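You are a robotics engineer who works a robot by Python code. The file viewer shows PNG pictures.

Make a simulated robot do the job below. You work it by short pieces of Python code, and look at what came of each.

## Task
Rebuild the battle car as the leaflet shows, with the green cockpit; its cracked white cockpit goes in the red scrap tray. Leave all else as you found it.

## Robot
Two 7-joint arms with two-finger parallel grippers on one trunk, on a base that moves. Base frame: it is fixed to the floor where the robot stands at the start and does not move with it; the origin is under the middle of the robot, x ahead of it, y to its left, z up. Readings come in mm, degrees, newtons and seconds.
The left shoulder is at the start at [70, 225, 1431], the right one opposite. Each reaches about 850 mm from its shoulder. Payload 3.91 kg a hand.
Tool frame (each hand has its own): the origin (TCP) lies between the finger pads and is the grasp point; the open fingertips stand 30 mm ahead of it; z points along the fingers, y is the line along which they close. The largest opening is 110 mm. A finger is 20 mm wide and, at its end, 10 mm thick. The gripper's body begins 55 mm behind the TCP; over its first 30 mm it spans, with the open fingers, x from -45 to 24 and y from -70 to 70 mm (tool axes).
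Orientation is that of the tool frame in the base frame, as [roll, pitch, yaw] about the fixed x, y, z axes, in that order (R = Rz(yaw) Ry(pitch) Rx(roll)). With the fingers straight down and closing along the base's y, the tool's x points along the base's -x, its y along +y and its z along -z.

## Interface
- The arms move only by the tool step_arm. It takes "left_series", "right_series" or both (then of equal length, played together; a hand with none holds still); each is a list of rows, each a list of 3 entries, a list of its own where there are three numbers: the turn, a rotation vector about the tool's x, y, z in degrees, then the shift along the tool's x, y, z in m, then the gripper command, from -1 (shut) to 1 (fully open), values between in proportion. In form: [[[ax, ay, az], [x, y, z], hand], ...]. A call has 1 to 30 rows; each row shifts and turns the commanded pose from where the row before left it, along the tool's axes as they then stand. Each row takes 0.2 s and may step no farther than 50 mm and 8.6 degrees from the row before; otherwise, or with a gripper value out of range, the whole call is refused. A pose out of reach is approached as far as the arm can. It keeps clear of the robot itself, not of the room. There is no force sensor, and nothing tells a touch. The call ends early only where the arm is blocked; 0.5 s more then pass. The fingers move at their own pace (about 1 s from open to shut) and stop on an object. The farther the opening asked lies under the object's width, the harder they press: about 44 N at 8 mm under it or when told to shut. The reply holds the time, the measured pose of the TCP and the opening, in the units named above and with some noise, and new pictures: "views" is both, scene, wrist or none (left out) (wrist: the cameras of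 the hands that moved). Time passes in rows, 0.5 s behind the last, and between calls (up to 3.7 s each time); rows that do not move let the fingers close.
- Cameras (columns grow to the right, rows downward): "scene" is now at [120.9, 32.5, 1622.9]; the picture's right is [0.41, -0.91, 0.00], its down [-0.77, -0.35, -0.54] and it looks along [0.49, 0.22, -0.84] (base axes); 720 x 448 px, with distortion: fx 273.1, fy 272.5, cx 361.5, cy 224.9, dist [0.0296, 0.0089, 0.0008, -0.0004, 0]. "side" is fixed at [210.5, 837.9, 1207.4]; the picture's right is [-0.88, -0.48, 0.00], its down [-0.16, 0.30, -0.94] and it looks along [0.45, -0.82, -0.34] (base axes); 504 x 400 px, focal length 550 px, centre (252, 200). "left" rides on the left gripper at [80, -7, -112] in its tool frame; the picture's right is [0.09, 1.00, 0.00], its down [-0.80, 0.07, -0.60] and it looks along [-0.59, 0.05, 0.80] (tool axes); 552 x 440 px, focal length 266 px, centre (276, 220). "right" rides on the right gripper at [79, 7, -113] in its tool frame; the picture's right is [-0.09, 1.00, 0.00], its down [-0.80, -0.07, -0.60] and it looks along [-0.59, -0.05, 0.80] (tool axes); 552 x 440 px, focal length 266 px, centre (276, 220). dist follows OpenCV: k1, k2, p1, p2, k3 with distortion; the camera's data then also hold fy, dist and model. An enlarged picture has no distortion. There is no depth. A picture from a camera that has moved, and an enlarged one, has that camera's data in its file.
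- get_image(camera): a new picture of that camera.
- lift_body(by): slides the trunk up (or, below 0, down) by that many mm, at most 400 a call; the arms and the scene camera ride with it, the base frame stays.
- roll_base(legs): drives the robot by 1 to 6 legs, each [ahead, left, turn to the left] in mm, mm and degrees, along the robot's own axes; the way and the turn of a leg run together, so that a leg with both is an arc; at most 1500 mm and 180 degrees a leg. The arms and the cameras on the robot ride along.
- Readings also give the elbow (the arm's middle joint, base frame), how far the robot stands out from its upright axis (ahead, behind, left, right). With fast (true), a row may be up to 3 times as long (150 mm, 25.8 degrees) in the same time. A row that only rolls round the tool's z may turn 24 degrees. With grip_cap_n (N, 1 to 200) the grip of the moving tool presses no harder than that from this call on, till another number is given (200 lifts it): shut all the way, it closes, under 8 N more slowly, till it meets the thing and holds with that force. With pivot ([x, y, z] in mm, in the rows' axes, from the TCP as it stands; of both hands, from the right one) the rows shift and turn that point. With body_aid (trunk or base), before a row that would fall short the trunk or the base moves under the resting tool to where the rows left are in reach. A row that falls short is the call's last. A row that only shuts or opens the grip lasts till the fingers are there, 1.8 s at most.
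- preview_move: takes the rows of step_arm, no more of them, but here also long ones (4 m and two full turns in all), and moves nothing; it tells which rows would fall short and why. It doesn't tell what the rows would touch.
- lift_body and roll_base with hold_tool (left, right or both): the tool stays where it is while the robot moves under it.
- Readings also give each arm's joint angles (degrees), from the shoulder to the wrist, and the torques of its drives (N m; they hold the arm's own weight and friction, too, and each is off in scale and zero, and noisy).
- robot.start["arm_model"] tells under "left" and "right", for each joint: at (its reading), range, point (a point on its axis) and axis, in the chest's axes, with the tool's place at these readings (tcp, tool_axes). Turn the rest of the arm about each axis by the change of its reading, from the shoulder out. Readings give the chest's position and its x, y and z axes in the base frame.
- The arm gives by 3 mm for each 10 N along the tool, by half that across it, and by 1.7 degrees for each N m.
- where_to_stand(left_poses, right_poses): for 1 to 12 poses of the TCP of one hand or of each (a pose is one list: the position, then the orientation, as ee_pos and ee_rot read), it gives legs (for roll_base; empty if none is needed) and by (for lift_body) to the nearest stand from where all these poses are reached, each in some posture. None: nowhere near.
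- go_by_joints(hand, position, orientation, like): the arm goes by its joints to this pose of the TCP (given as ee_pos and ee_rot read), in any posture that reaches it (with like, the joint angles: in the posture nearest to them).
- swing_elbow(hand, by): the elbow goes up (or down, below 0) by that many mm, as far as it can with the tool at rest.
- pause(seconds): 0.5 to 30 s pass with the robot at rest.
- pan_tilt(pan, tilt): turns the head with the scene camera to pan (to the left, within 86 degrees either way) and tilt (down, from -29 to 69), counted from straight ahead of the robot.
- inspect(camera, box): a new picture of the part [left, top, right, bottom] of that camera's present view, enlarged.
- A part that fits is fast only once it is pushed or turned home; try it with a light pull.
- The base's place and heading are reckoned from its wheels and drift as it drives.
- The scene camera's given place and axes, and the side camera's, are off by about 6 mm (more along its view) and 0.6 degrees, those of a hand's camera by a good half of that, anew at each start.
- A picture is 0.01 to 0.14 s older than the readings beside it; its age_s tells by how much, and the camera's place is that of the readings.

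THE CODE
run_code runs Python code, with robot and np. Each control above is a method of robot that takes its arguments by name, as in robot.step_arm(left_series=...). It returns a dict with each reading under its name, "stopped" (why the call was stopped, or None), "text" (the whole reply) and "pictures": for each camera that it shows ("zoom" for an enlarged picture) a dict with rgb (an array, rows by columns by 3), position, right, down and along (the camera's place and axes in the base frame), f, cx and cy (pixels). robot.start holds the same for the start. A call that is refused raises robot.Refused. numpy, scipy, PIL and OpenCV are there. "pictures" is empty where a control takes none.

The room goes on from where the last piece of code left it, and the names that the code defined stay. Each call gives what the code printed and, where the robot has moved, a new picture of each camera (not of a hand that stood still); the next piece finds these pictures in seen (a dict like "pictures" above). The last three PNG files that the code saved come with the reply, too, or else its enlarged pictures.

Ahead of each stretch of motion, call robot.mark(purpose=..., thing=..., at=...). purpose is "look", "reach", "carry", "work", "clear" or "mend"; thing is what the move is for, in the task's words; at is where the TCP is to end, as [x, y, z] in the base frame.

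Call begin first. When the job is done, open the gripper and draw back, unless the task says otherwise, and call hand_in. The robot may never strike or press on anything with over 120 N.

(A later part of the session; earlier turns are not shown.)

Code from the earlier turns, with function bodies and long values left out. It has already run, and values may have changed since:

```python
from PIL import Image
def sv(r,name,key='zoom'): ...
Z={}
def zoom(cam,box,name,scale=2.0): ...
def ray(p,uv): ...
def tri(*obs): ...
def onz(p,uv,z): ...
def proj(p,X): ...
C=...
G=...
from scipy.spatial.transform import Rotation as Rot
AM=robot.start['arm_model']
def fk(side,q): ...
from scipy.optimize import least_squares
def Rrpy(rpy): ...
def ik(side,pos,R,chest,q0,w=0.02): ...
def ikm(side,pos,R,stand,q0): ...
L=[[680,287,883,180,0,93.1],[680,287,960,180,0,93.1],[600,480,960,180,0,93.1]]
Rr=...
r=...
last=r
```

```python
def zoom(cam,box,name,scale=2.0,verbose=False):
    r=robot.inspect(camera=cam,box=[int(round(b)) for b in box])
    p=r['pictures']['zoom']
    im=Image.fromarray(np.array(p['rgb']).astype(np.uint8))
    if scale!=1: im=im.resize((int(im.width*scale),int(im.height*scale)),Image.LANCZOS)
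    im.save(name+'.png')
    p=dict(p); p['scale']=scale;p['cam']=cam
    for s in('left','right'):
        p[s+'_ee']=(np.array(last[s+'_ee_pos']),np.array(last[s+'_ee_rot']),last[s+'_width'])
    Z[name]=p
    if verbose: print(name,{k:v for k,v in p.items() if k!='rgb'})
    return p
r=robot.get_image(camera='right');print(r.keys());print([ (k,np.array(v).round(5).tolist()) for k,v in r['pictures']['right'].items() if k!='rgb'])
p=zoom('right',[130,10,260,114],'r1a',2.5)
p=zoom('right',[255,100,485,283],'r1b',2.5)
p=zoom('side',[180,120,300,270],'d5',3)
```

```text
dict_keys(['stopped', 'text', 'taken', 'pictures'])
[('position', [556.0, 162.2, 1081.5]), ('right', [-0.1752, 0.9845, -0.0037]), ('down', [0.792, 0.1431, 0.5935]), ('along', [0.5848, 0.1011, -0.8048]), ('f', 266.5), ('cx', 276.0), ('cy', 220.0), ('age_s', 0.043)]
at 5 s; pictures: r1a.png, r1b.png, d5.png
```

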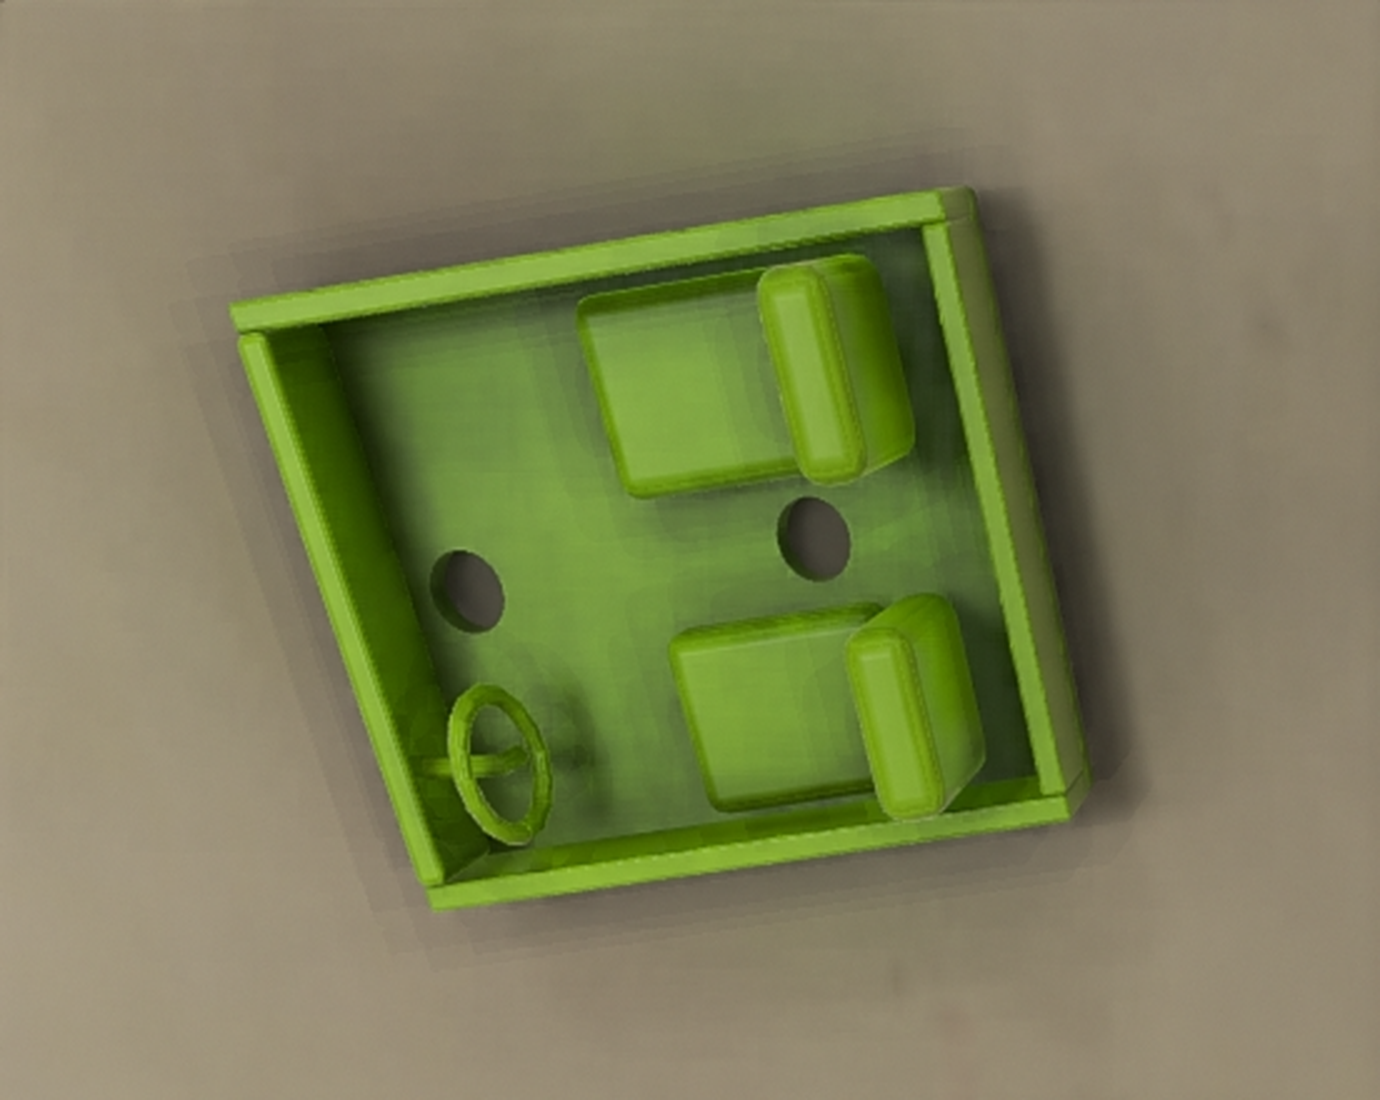

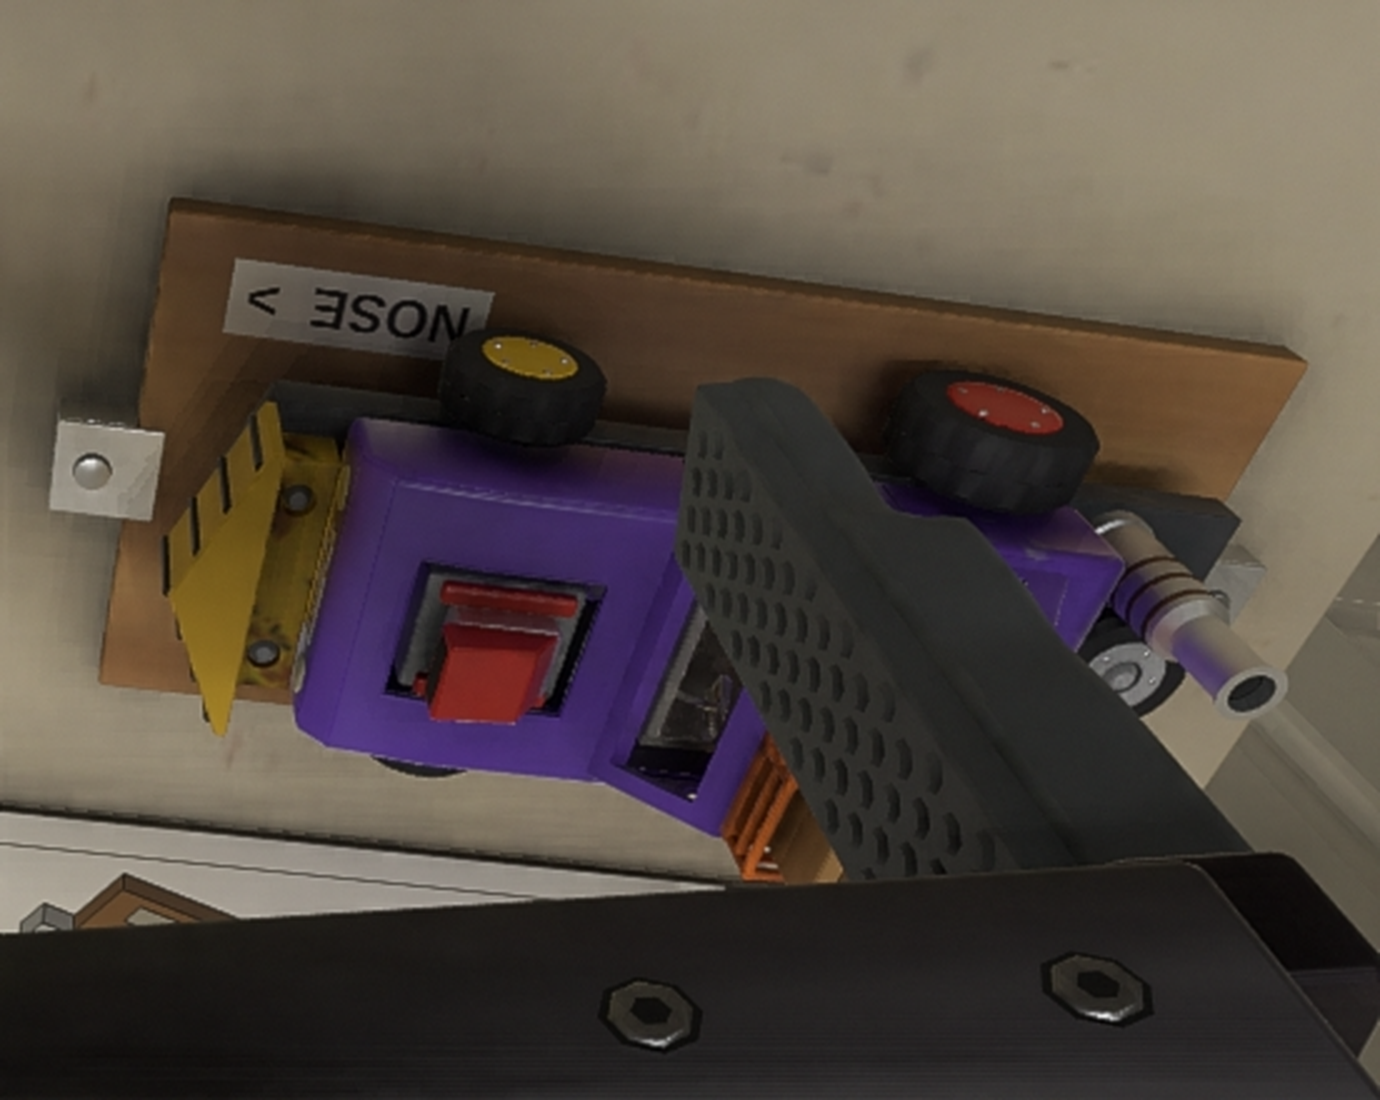

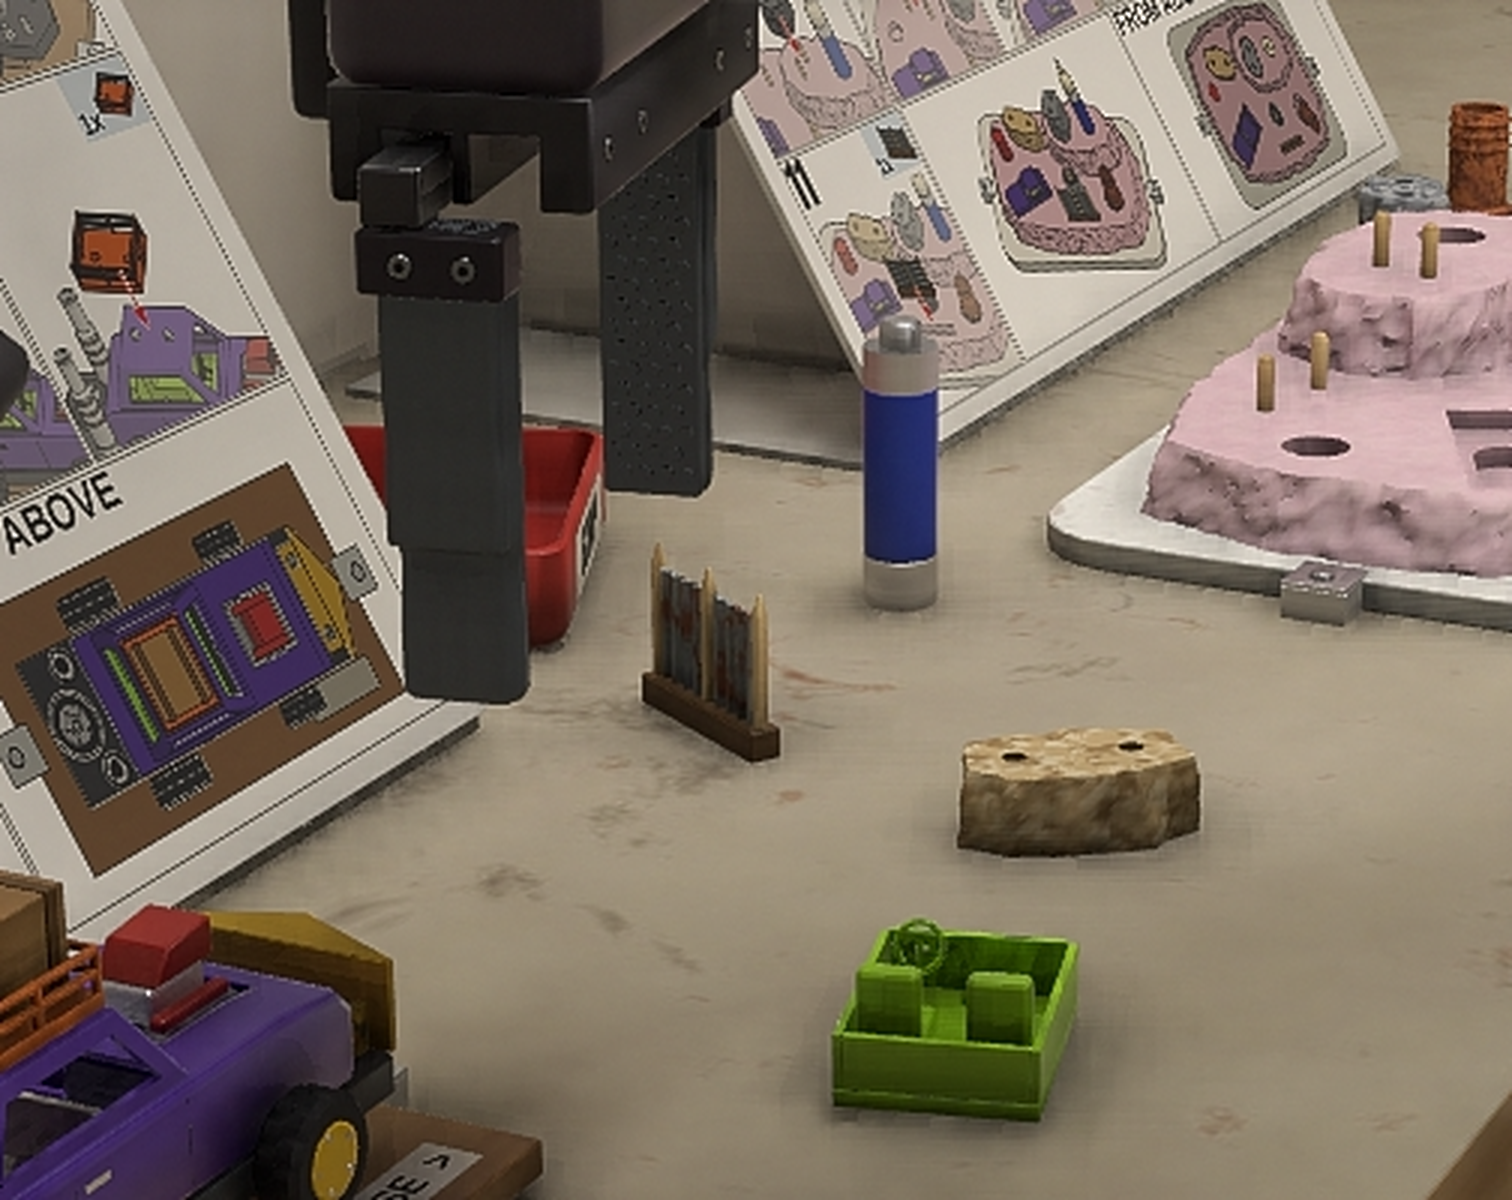

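```python
p=zoom('scene',[362,228,474,318],'s5',2)
p=zoom('left',[0,100,200,260],'l1a',2.5)
p=zoom('side',[30,215,190,340],'d6',3)
```

```text
at 5 s; pictures: s5.png, l1a.png, d6.png
```

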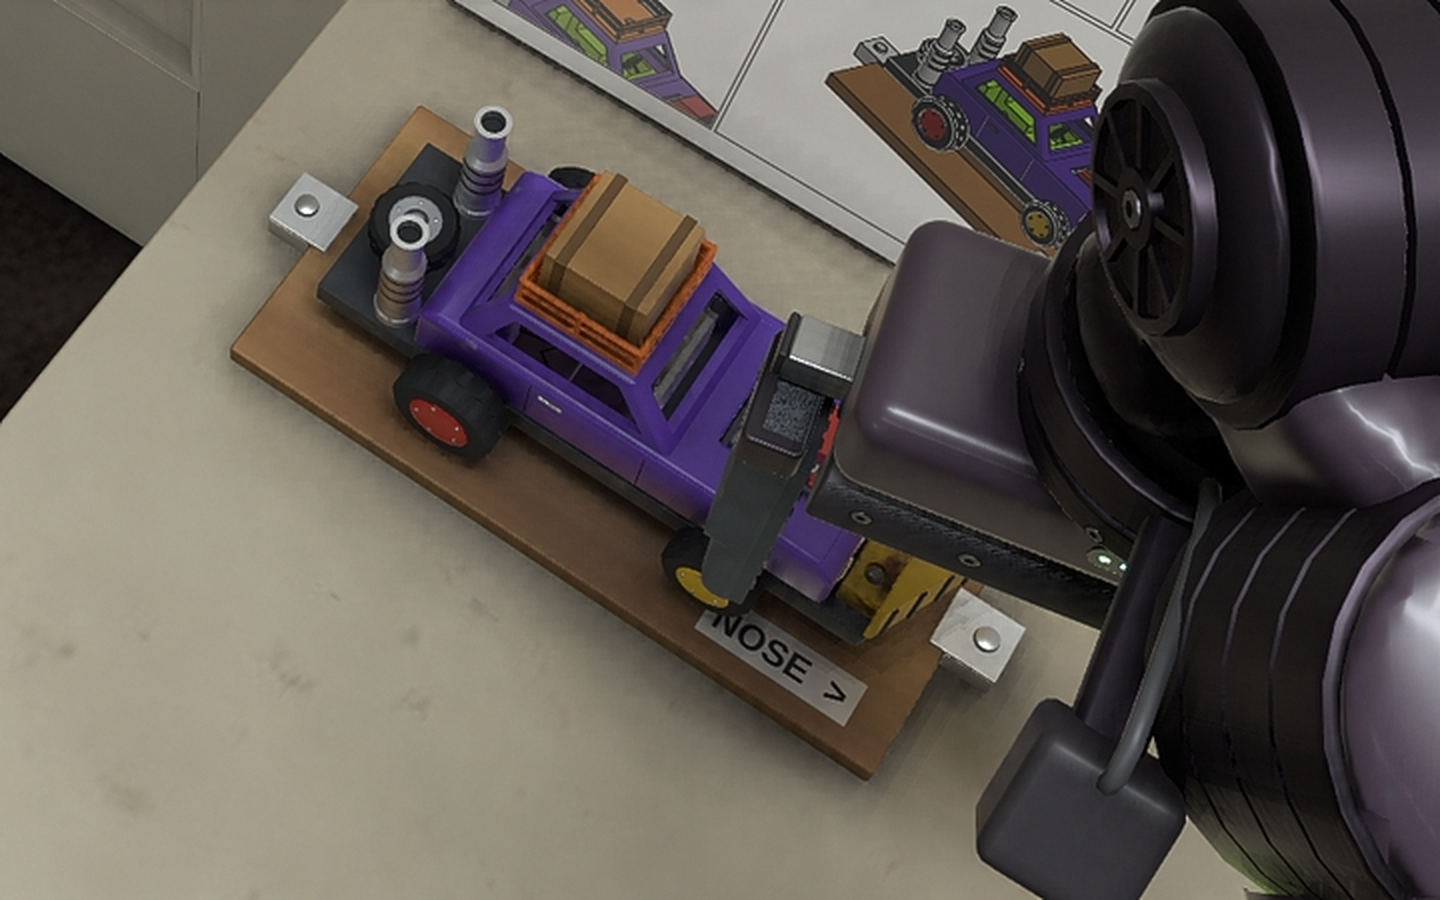

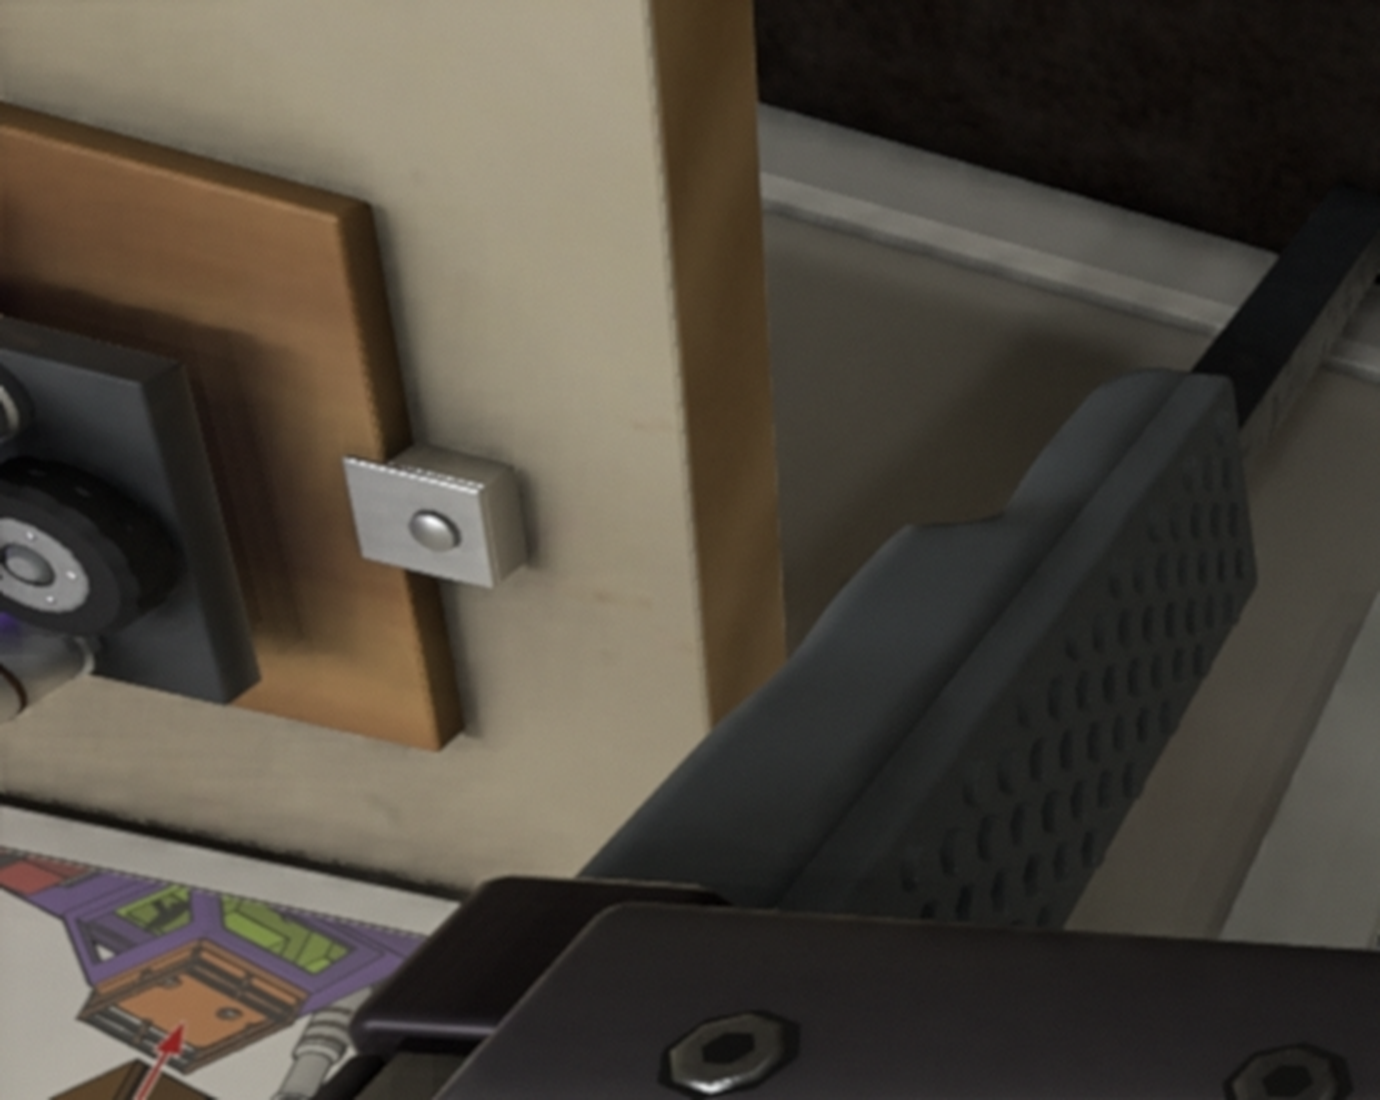

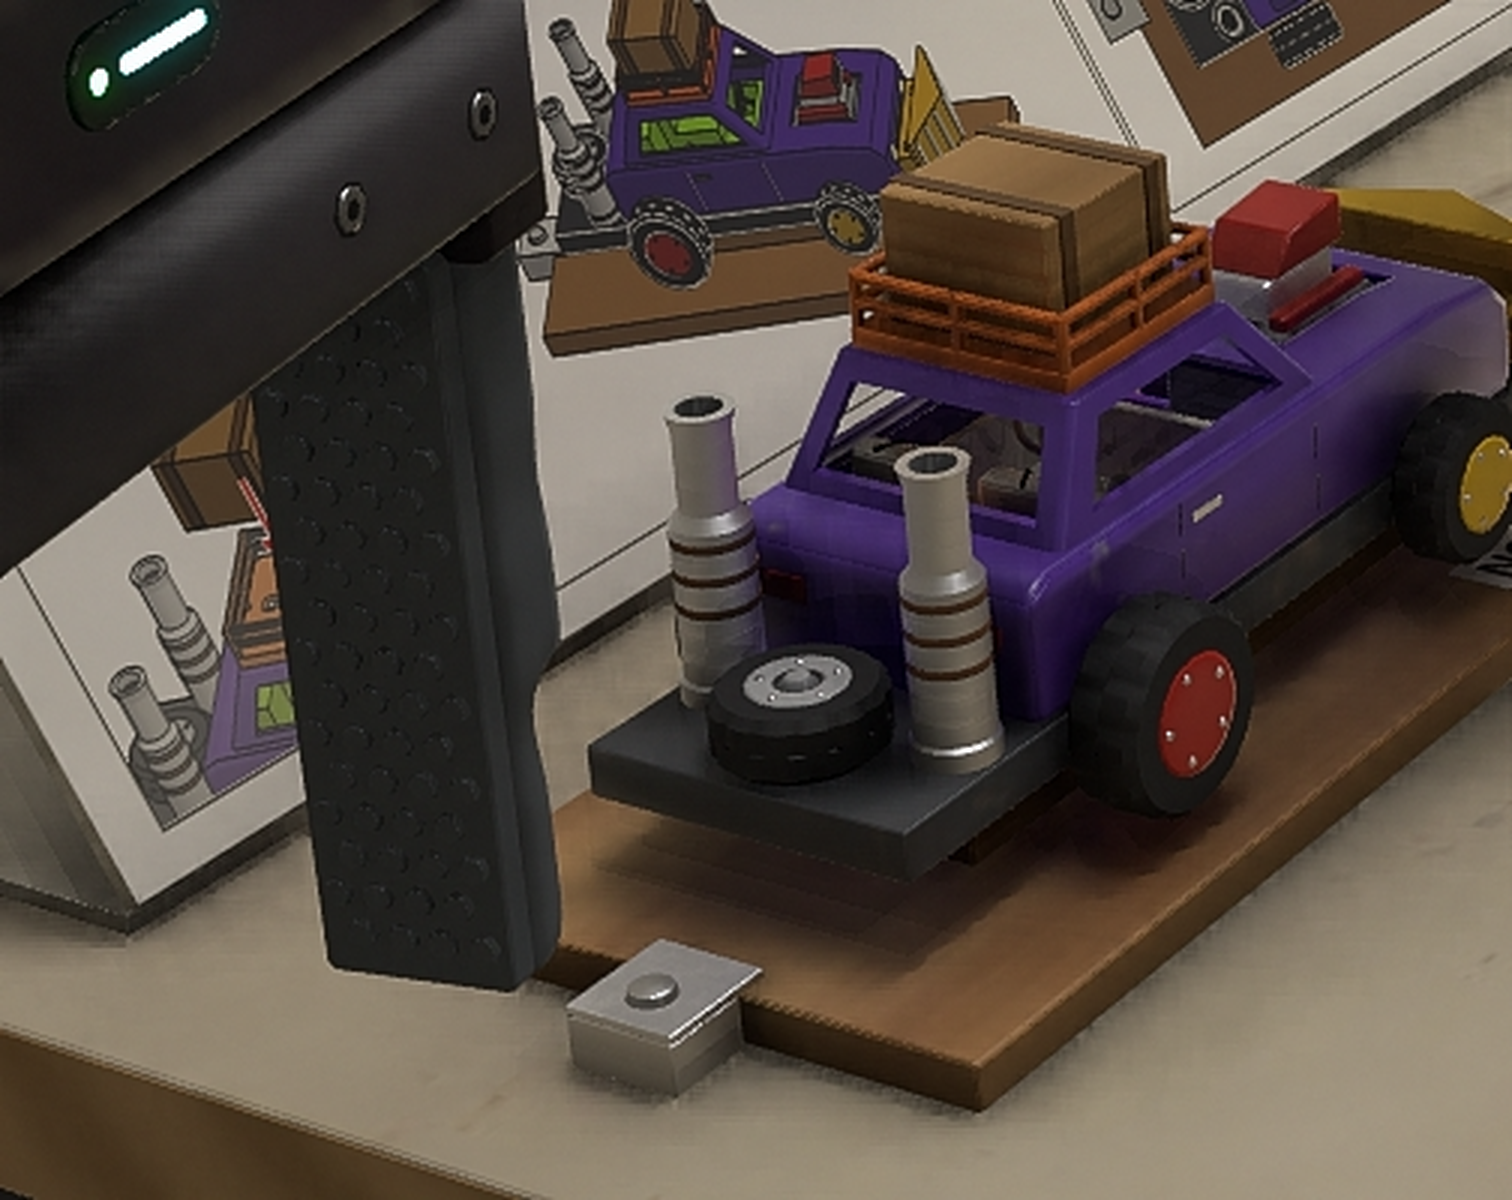

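```python
p=zoom('scene',[420,322,492,367],'s6',2)
p=zoom('left',[330,150,470,290],'l1b',2)
p=zoom('right',[100,160,240,300],'r1c',2)
```

```text
at 5 s; pictures: s6.png, l1b.png, r1c.png
```

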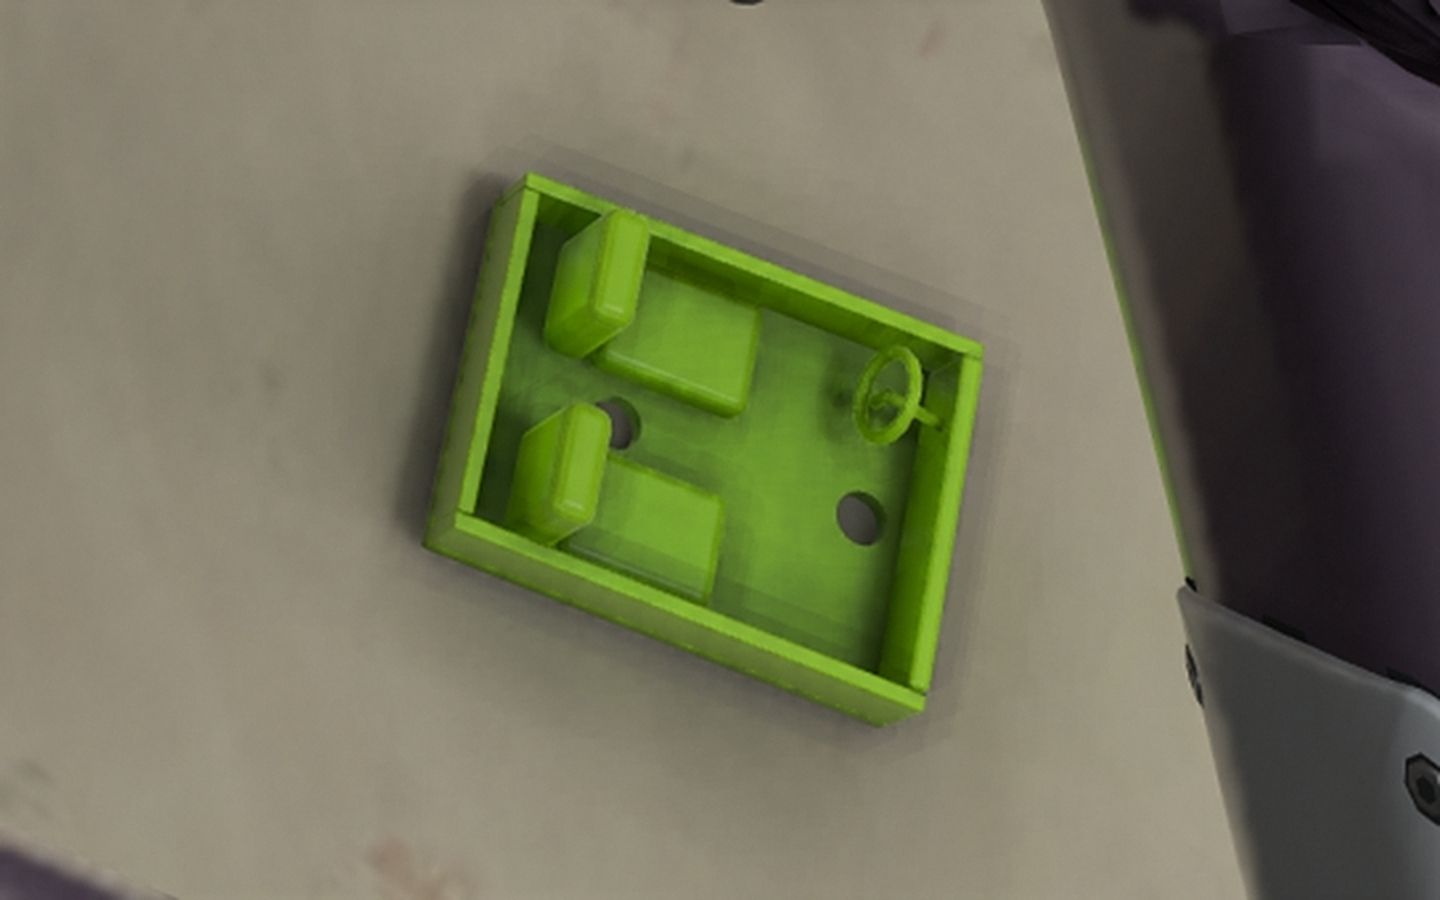

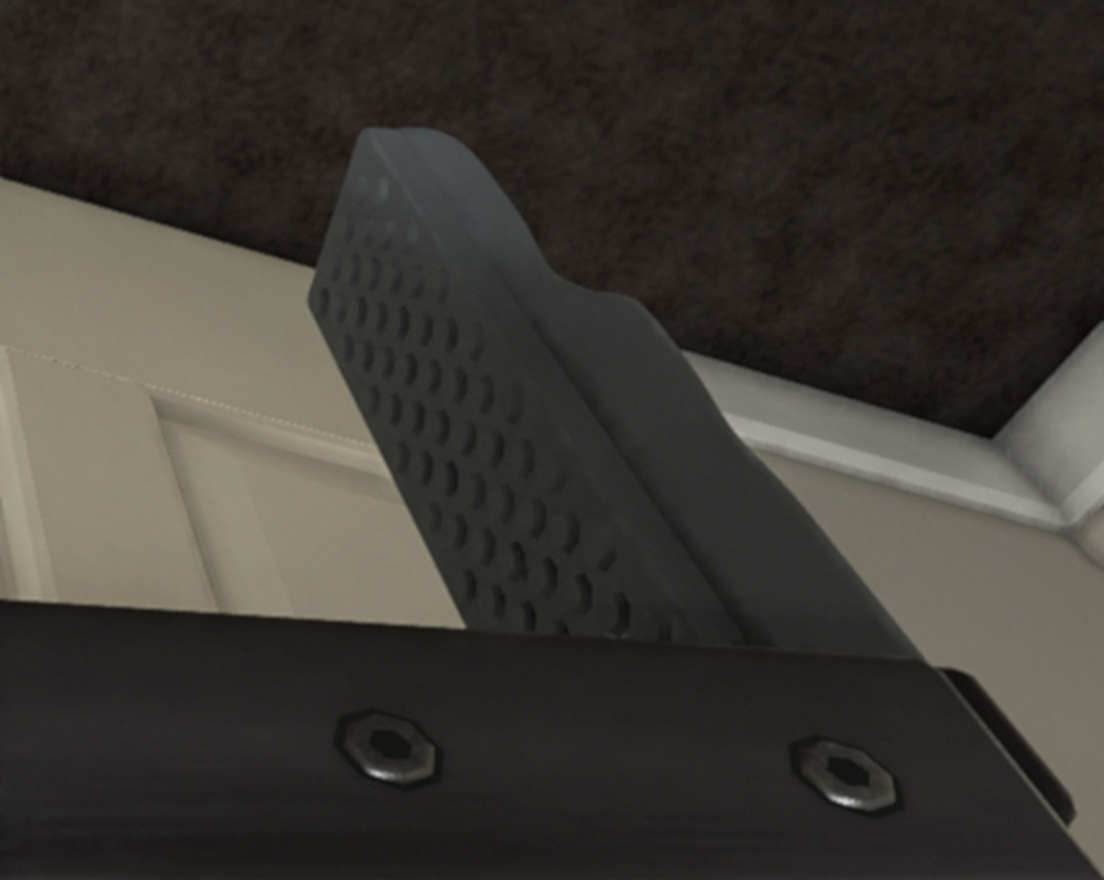

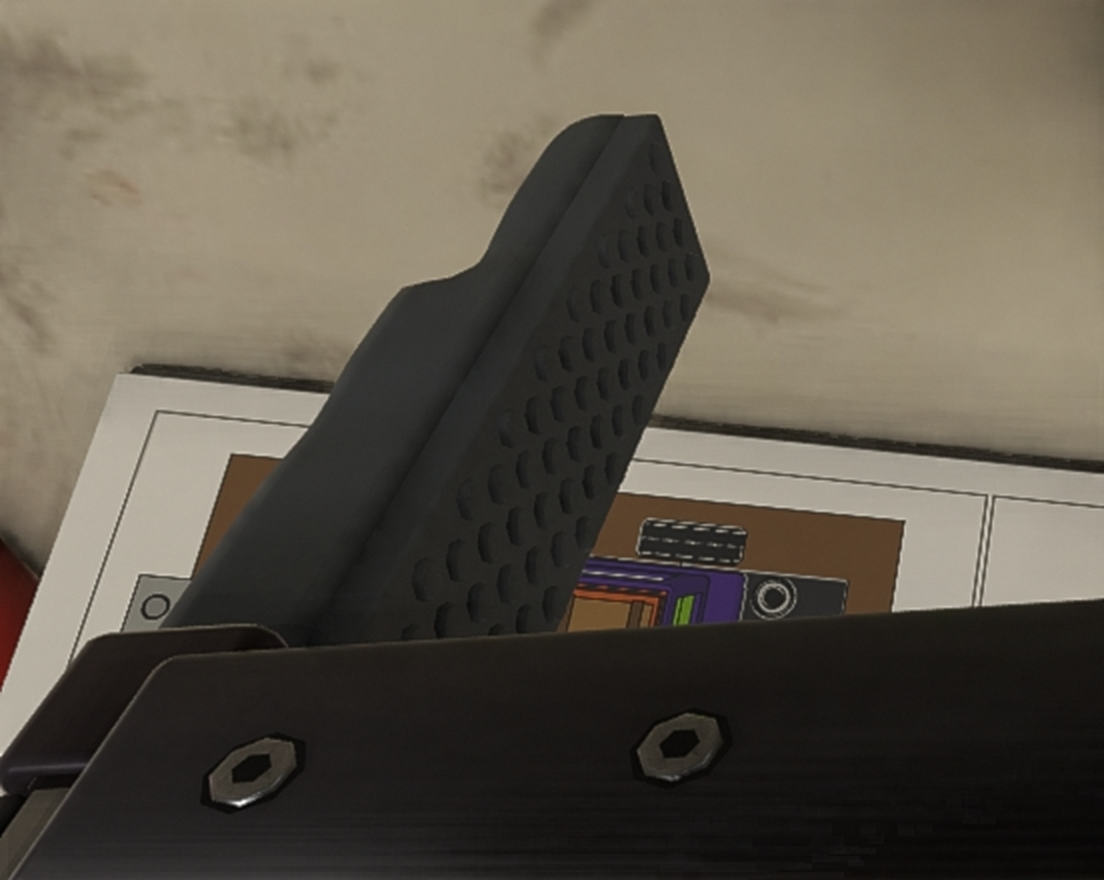

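```python
OBS=[]  # (view, point, uv)
def add(v,d):
    for k,uv in d.items(): OBS.append((v,k,uv))
for k,(a,b) in C.items():
    if k!='door_rb': OBS.append(('s1',k,a));OBS.append(('d1',k,b))
for k,(a,b) in G.items(): OBS.append(('s2','g_'+k,a));OBS.append(('d3','g_'+k,b))
add('s1',dict(plate_ff=(1234,484),screw_f=(1196,661),ram_f=(1130,404)))
add('s2',dict(g_hr=(647,449),g_hf=(820,466)))
add('d1',dict(spare=(430,708)))
add('s5',dict(plate_rn=(231,352),plate_rf=(418,106),plate_fn=(872,772),exh_n=(409,232),exh_f=(493,122),screw_r=(307,204),screw_f=(987,638),hub_r=(438,422),ch_rn=(318,293),ch_rf=(428,144),crate_rn=(542,253),crate_rf=(606,171),crate_ff=(704,229),crate_fn=(644,315),door_fb=(635,484),door_ft=(643,460)))
add('s6',dict(g_rf=(528,173),g_ff=(983,345),g_fn=(922,710),g_rn=(455,527),g_rn_b=(423,545),g_fn_b=(880,728),g_hf=(861,518)))
add('r1b',dict(plate_fn=(170,212),plate_fn_b=(173,198),plate_rn=(1307,361),plate_rn_b=(1284,346),plate_ff=(99,683),screw_f=(92,470),hub_f=(530,357),hub_r=(1005,407),exh_n=(1251,691),ram_n=(276,404),ram_tip=(171,595),ram_f=(221,737),ch_rn=(1241,520),spare=(1121,679)))
add('r1a',dict(g_fn=(229,304),g_rn=(941,191),g_rf=(1068,820),g_ff=(433,910),g_hf=(467,591),g_hr=(814,539)))
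add('l1a',dict(plate_rn=(335,217),plate_rn_b=(372,204),plate_rf=(440,750),screw_r=(433,530),ch_rn=(140,382),ch_rf=(226,703),spare=(27,566)))
# tool points: ('T',side,kind,sx,sy)
def F(s,sx,sy):return('T',s,'F',sx,sy)
def S(s,i,sy):return('T',s,'S',i,sy)
add('r1b',{F('right',1,1):(697,386),F('right',-1,1):(675,560),S('right',0,1):(650,1013),S('right',1,1):(1097,988)})
add('r1c',{F('right',1,-1):(659,114),F('right',-1,-1):(711,280),S('right',0,-1):(681,746),S('right',1,-1):(253,773)})
add('l1a',{F('left',1,-1):(1230,376),F('left',-1,-1):(1259,581),S('left',0,-1):(1287,1078),S('left',1,-1):(729,1050)})
add('l1b',{F('left',1,1):(364,127),F('left',-1,1):(307,300),S('left',0,1):(388,747),S('left',1,1):(847,773)})
add('d5',{F('right',-1,-1):(605,491),F('right',1,-1):(700,497),S('right',1,1):(609,148),S('right',0,1):(642,122),S('right',0,-1):(719,60),S('right',1,-1):(747,40)})
add('d6',{F('left',-1,-1):(329,967),F('left',1,-1):(515,991),S('left',0,-1):(351,209),S('left',1,-1):(483,113)})
add('s5',{S('right',1,1):(861,517),S('right',0,1):(969,560)})
for v in('s1','s2','s3','s4'):Z[v]['cam']='scene0'
for v in('d1','d2','d3','d4'):Z[v]['cam']='side'
for v in('s5','s6','r1a','r1b','r1c','l1a','l1b','d5','d6'):Z[v]['ep']=1
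CAMS=['side','scene0','scene','left','right']
PRI={'side':(10,0.8),'scene0':(10,0.8),'scene':(6,0.6),'left':(3.5,0.35),'right':(3.5,0.35)}
def orth(p):
    M=np.c_[p['right'],p['down'],p['along']].astype(float);U,_,Vt=np.linalg.svd(M);return U@Vt
def rv(a):return Rot.from_rotvec(np.radians(a)).as_matrix()
def campose(p,cal,ep=None):
    M=orth(p);c=cal[p['cam']]
    o=np.array(p['position'],float)+M@c[:3];M=M@rv(c[3:])
    if ep is not None and p['cam'] in('left','right') and (p.get('ep'),p['cam']) in ep:
        e=ep[(p['ep'],p['cam'])];t=p[p['cam']+'_ee'][0];o=t+e[:3]+rv(e[3:])@(o-t);M=rv(e[3:])@M
    return o,M
def pj(p,o,M,X):
    q=M.T@(X-o);s=p.get('scale',1)
    return np.array([(p['cx']+p['f']*q[0]/q[2])*s-0.5,(p['cy']+p['f']*q[1]/q[2])*s-0.5])
def toolpt(p,k,tp,ep):
    _,s,kind,a,sy=k;pos,rot,w=p[s+'_ee']
    loc=np.array([a*tp[4],sy*(w/2+tp[5]),tp[6]]) if kind=='F' else np.array([tp[0],sy*tp[1+a],tp[3]])
    e=ep.get((p['ep'],s),np.zeros(6))
    return pos+e[:3]+rv(e[3:])@Rrpy(rot)@loc
PT={};CAL={c:np.zeros(6) for c in CAMS};EP={};TP=np.array([24,30,52,-62,10,0,30.])
def ba(verbose=True):
    global PT,CAL,EP,TP
    names=sorted({k for v,k,uv in OBS if isinstance(k,str)})
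    names=[n for n in names if sum(k==n for v,k,uv in OBS)>=2]
    for n in names:
        if n not in PT: PT[n]=tri(*[(v,uv) for v,k,uv in OBS if k==n])[0]
    eps=sorted({(Z[v]['ep'],Z[v]['cam']) for v,k,uv in OBS if Z[v]['cam'] in('left','right')}|{(Z[v]['ep'],k[1]) for v,k,uv in OBS if not isinstance(k,str)})
    ob=[o for o in OBS if not isinstance(o[1],str) or o[1] in names]
    x0=np.r_[np.concatenate([CAL[c] for c in CAMS]),TP,np.concatenate([EP.get(e,np.zeros(6)) for e in eps]),np.concatenate([PT[n] for n in names])]
    nc=6*len(CAMS)
    def un(x):
        cal={c:x[6*i:6*i+6] for i,c in enumerate(CAMS)};tp=x[nc:nc+7];o=nc+7
        ep={e:x[o+6*i:o+6*i+6] for i,e in enumerate(eps)};o+=6*len(eps)
        return cal,tp,ep,{n:x[o+3*i:o+3*i+3] for i,n in enumerate(names)}
    def f(x):
        cal,tp,ep,pt=un(x);res=[];cp={v:campose(Z[v],cal,ep) for v in {o[0] for o in ob}}
        for v,k,uv in ob:
            X=pt[k] if isinstance(k,str) else toolpt(Z[v],k,tp,ep)
            res.append((pj(Z[v],*cp[v],X)-uv)/2.0)
        for c in CAMS: res.append(np.r_[cal[c][:3]/PRI[c][0],cal[c][3:]/PRI[c][1]])
        for e in eps: res.append(np.r_[ep[e][:3]/0.5,ep[e][3:]/0.1])
        res.append((tp-[24,30,52,-62,10,0,30])/[2,20,20,20,0.5,0.5,0.5])
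        return np.concatenate(res)
    s=least_squares(f,x0,loss='soft_l1',f_scale=2,max_nfev=25)
    CAL,TP,EP,pt=un(s.x);PT.update(pt)
    rr=s.fun[:2*len(ob)].reshape(-1,2)*2
    if verbose:
        print('rms px',np.sqrt((rr**2).mean()))
        for o,e in zip(ob,rr):
            if np.abs(e).max()>5:print('  big',o,e)
        for c in CAMS:print(c,np.round(CAL[c],2).tolist())
        print('TP',TP.round(2).tolist());
        for e in eps:print(e,EP[e].round(2).tolist())
import time;t0=time.time();ba();print(time.time()-t0)
for n in PT:print(n,PT[n])
```

```text
rms px 7.710109055062795
  big ('s1', 'plate_rn', (146, 551)) [ 7.1 -0.5]
  big ('d1', 'plate_rf', (33, 945)) [  9.1 -12.4]
  big ('s1', 'plate_rn_b', (147, 572)) [ 9.2 -1.8]
  big ('d1', 'exh_n', (572, 481)) [-10.  11.]
  big ('d1', 'exh_f', (325, 421)) [-6.2  0.4]
  big ('d1', 'screw_r', (276, 1036)) [  6.4 -13.2]
  big ('s1', 'hub_r', (434, 553)) [5.4 0.2]
  big ('d1', 'hub_r', (853, 746)) [-7.7  8.3]
  big ('s1', 'rack_rn', (491, 292)) [-10.8   3. ]
  big ('s1', 'rack_fn', (664, 346)) [-10.6   1. ]
  big ('d1', 'crate_rn', (697, 226)) [-7.5 -0.5]
  big ('d1', 'crate_rf', (520, 190)) [-5.5  0.2]
  big ('d1', 'crate_ff', (648, 120)) [-7.6 -0.7]
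  big ('s1', 'ch_rn', (241, 425)) [6.4 2.4]
  big ('d1', 'ch_rf', (209, 779)) [ 8.7 -7.9]
  big ('s1', 'ram_n', (1037, 612)) [ 1.2 10.6]
  big ('d1', 'ram_n', (1230, 251)) [14.6  2.8]
  big ('s1', 'rackb_rn', (490, 335)) [-10.4  -0.2]
  big ('s1', 'rackb_fn', (661, 386)) [-10.6  -0.1]
  big ('s1', 'plate_ff', (1234, 484)) [-13.2 -18.3]
  big ('s1', 'screw_f', (1196, 661)) [-0.3 -8. ]
  big ('s1', 'ram_f', (1130, 404)) [  7.  -23.3]
  big ('s2', 'g_hr', (647, 449)) [ -4.6 -15. ]
  big ('s2', 'g_hf', (820, 466)) [ -6.  -14.1]
  big ('s5', 'plate_rn', (231, 352)) [ 6.5 -1.5]
  big ('s5', 'screw_f', (987, 638)) [3.3 8.8]
  big ('s5', 'ch_rn', (318, 293)) [ 5.  -4.2]
  big ('s6', 'g_hf', (861, 518)) [-0.9 -8.9]
  big ('r1b', 'plate_ff', (99, 683)) [ -8.3 -15.3]
  big ('r1b', 'ram_n', (276, 404)) [ 7.6 35.3]
  big ('r1b', 'ram_f', (221, 737)) [-11.7 -16.2]
  big ('r1b', 'spare', (1121, 679)) [-28.1  -1.8]
  big ('l1a', 'spare', (27, 566)) [-5.5  3.6]
  big ('r1b', ('T', 'right', 'S', 0, 1), (650, 1013)) [-47.5   3.5]
  big ('r1b', ('T', 'right', 'S', 1, 1), (1097, 988)) [-19.3   1.1]
  big ('r1c', ('T', 'right', 'S', 0, -1), (681, 746)) [31.4 -1.4]
  big ('r1c', ('T', 'right', 'S', 1, -1), (253, 773)) [ 7.6 -2.4]
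  big ('l1a', ('T', 'left', 'S', 0, -1), (1287, 1078)) [46.   8.7]
  big ('l1a', ('T', 'left', 'S', 1, -1), (729, 1050)) [6.6 1.5]
  big ('l1b', ('T', 'left', 'F', 1, 1), (364, 127)) [ 5.1 -2.9]
  big ('l1b', ('T', 'left', 'S', 0, 1), (388, 747)) [-33.7  -3. ]
  big ('d5', ('T', 'right', 'S', 1, 1), (609, 148)) [-2.6 10.1]
  big ('d5', ('T', 'right', 'S', 0, 1), (642, 122)) [1.6 6.3]
  big ('d5', ('T', 'right', 'S', 0, -1), (719, 60)) [-3.1 10.3]
  big ('d5', ('T', 'right', 'S', 1, -1), (747, 40)) [0.3 5.1]
  big ('d6', ('T', 'left', 'F', -1, -1), (329, 967)) [ -2.  -19.1]
  big ('d6', ('T', 'left', 'F', 1, -1), (515, 991)) [ -4.7 -19.4]
  big ('d6', ('T', 'left', 'S', 0, -1), (351, 209)) [-30.6   6.3]
  big ('d6', ('T', 'left', 'S', 1, -1), (483, 113)) [-17.1   2.1]
  big ('s5', ('T', 'right', 'S', 1, 1), (861, 517)) [-7.   3.3]
  big ('s5', ('T', 'right', 'S', 0, 1), (969, 560)) [2.5 6.5]
side [1.44, 0.2, 3.33, 0.17, -0.26, 0.09]
scene0 [-0.09, -0.12, 0.22, -0.18, 0.17, -0.06]
scene [0.08, 0.71, 1.41, -0.1, -0.27, 0.04]
left [0.52, 3.58, 1.22, -0.6, 0.07, 0.21]
right [-1.74, -0.36, -5.65, -0.39, -0.06, -0.02]
TP [22.4, 24.31, 47.24, -60.93, 9.83, 1.2, 31.71]
(1, 'left') [1.85, 3.92, 0.2, 0.26, 0.81, -0.03]
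(1, 'right') [-0.2, 2.69, 1.45, 0.2, -0.02, 0.53]
15.751058101654053
ch_rf [703.7 377.1 849.9]
ch_rn [651.3 373.3 847.7]
crate_ff [698.2 292.3 912.7]
crate_fn [669.1 290.4 912.6]
crate_rf [695.8 320.9 913.2]
crate_rn [666.7 319.4 913.5]
door_fb [657.1 274.6 850.8]
door_ft [656.9 274.7 867.7]
exh_f [700.1 356.5 892.7]
exh_n [660.8 354.2 890.8]
g_ff [622.6  79.6 833.4]
g_fn [582.5  66.6 833.4]
g_fn_b [582.7  66.5 817.4]
g_hf [599.   81.5 828.1]
g_hr [590.2 108.9 828.3]
g_rf [605.8 131.3 833.4]
g_rn [565.7 118.4 833.4]
g_rn_b [565.7 118.3 817.8]
hub_f [646.8 245.4 844.7]
hub_r [641.2 325.6 843.9]
plate_ff [682.1 180.3 900.2]
plate_fn [640.9 185.6 825.1]
plate_fn_b [640.8 186.1 818.1]
plate_rf [723.3 392.2 827.9]
plate_rn [630.2 386.  825.4]
plate_rn_b [630.6 386.2 818.2]
rack_fn [663.4 288.4 901.6]
rack_rn [661.1 323.7 902. ]
rackb_fn [662.5 288.7 890.9]
rackb_rn [660.7 324.1 890.5]
ram_f [620.3 180.1 993.9]
ram_n [658.  205.3 866.9]
ram_tip [687.8 194.  867.2]
screw_f [681.4 179.8 842.3]
screw_r [675.6 397.2 831.1]
spare [681.8 359.2 856.2]
at 5 s; pictures: none, as the robot has not moved
```

```python
def lm(f,x,it=20,rob=True):
    lam=1e-4
    for i in range(it):
        r=f(x);J=np.empty((len(r),len(x)))
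        for j in range(len(x)):
            d=x.copy();d[j]+=1e-4;J[:,j]=(f(d)-r)/1e-4
        w=1/np.sqrt(1+(r/2.5)**2) if (rob and i>2) else np.ones(len(r))
        H=J.T@(J*w[:,None]);dx=-np.linalg.solve(H+lam*np.eye(len(x)),J.T@(w*r));x=x+dx
        if np.abs(dx).max()<0.02 and i>3:break
    return x,f(x),H
def ba(verbose=True,it=10):
    global PT,CAL,EP,TP
    names=sorted({k for v,k,uv in OBS if isinstance(k,str)})
    names=[n for n in names if sum(k==n for v,k,uv in OBS)>=2]
    for n in names:
        if n not in PT: PT[n]=tri(*[(v,uv) for v,k,uv in OBS if k==n])[0]
    eps=sorted({(Z[v]['ep'],Z[v]['cam']) for v,k,uv in OBS if Z[v]['cam'] in('left','right')}|{(Z[v]['ep'],k[1]) for v,k,uv in OBS if not isinstance(k,str)})
    ob=[o for o in OBS if not isinstance(o[1],str) or o[1] in names]
    x0=np.r_[np.concatenate([CAL[c] for c in CAMS]),TP,np.concatenate([EP.get(e,np.zeros(6)) for e in eps]),np.concatenate([PT[n] for n in names])]
    nc=6*len(CAMS)
    def un(x):
        cal={c:x[6*i:6*i+6] for i,c in enumerate(CAMS)};tp=x[nc:nc+7];o=nc+7
        ep={e:x[o+6*i:o+6*i+6] for i,e in enumerate(eps)};o+=6*len(eps)
        return cal,tp,ep,{n:x[o+3*i:o+3*i+3] for i,n in enumerate(names)}
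    def f(x):
        cal,tp,ep,pt=un(x);res=[];cp={v:campose(Z[v],cal,ep) for v in {o[0] for o in ob}}
        for v,k,uv in ob:
            X=pt[k] if isinstance(k,str) else toolpt(Z[v],k,tp,ep)
            res.append((pj(Z[v],*cp[v],X)-uv)/2.0)
        for c in CAMS: res.append(np.r_[cal[c][:3]/PRI[c][0],cal[c][3:]/PRI[c][1]])
        for e in eps: res.append(np.r_[ep[e][:3]/0.7,ep[e][3:]/0.12])
        res.append((tp-[24,30,52,-62,10,0,30])/[2,20,20,20,0.5,0.5,0.5])
        return np.concatenate(res)
    x,fun,H=lm(f,x0,it)
    CAL,TP,EP,pt=un(x);PT.update(pt)
    rr=fun[:2*len(ob)].reshape(-1,2)*2
    if verbose:
        print('rms px',np.sqrt((rr**2).mean()))
        for o,e in zip(ob,rr):
            if np.abs(e).max()>4.5:print('  big',o,e)
        for c in CAMS:print(c,np.round(CAL[c],2).tolist())
        print('TP',TP.round(2).tolist());
        for e in eps:print(e,EP[e].round(2).tolist())
PT={};CAL={c:np.zeros(6) for c in CAMS};EP={};TP=np.array([24,24,47,-62,10,0,30.])
PT['ram_f']=np.array([706,211,868.]);PT['plate_ff']=np.array([734,194,826.])
ba()
for n in PT:print(n,PT[n])
```

```text
rms px 2.8393221467823904
  big ('d1', 'ram_n', (1230, 251)) [5.6 1.8]
  big ('s5', 'ch_rn', (318, 293)) [-0.1 -6. ]
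  big ('r1b', 'ram_n', (276, 404)) [ 3.1 44.7]
side [-2.01, -1.17, 14.84, 0.22, 0.08, 0.21]
scene0 [-1.04, 3.04, 13.17, 0.04, 0.5, 0.32]
scene [1.09, 3.91, 11.28, -0.13, 0.22, 0.37]
left [0.81, 5.52, 0.77, -0.18, 0.06, 0.16]
right [-2.7, 1.94, -5.11, 0.07, 0.24, -0.12]
TP [23.47, 25.05, 45.7, -63.89, 9.71, 0.72, 30.04]
(1, 'left') [-0.26, 0.16, 0.05, -0.06, 0.06, -0.01]
(1, 'right') [0.18, -0.13, 0.15, 0.06, -0.04, -0.0]
ram_f [718.7 205.7 862.1]
plate_ff [732.8 186.  830.7]
ch_rf [706.  370.1 849.7]
ch_rn [651.8 367.5 849.5]
crate_ff [697.3 286.2 913.8]
crate_fn [668.8 284.6 913.6]
crate_rf [695.4 314.5 914.2]
crate_rn [666.6 313.1 914.5]
door_fb [657.1 269.1 852.7]
door_ft [656.8 269.2 869.3]
exh_f [700.  349.5 893.9]
exh_n [660.2 347.6 893.6]
g_ff [621.6  77.7 835.9]
g_fn [581.9  65.2 836. ]
g_fn_b [582.   65.  820.3]
g_hf [599.6  78.  824.4]
g_hr [590.9 105.6 824.5]
g_rf [605.4 128.7 835.9]
g_rn [565.7 116.3 836. ]
g_rn_b [565.7 116.1 820.5]
hub_f [646.3 241.  847.4]
hub_r [640.8 319.8 847.3]
plate_fn [640.2 182.  827.9]
plate_fn_b [640.3 182.3 820.7]
plate_rf [725.8 385.  827.4]
plate_rn [630.8 380.2 827.4]
plate_rn_b [631.  380.6 820.5]
rack_fn [664.9 281.1 901.8]
rack_rn [662.9 315.9 902.1]
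rackb_fn [664.  281.4 891.2]
rackb_rn [662.6 316.4 890.7]
ram_n [659.1 201.4 868.7]
ram_tip [686.8 190.  869.1]
screw_f [686.5 176.9 832.9]
screw_r [678.2 390.2 830.4]
spare [679.8 356.3 860.3]
at 5 s; pictures: none, as the robot has not moved
```

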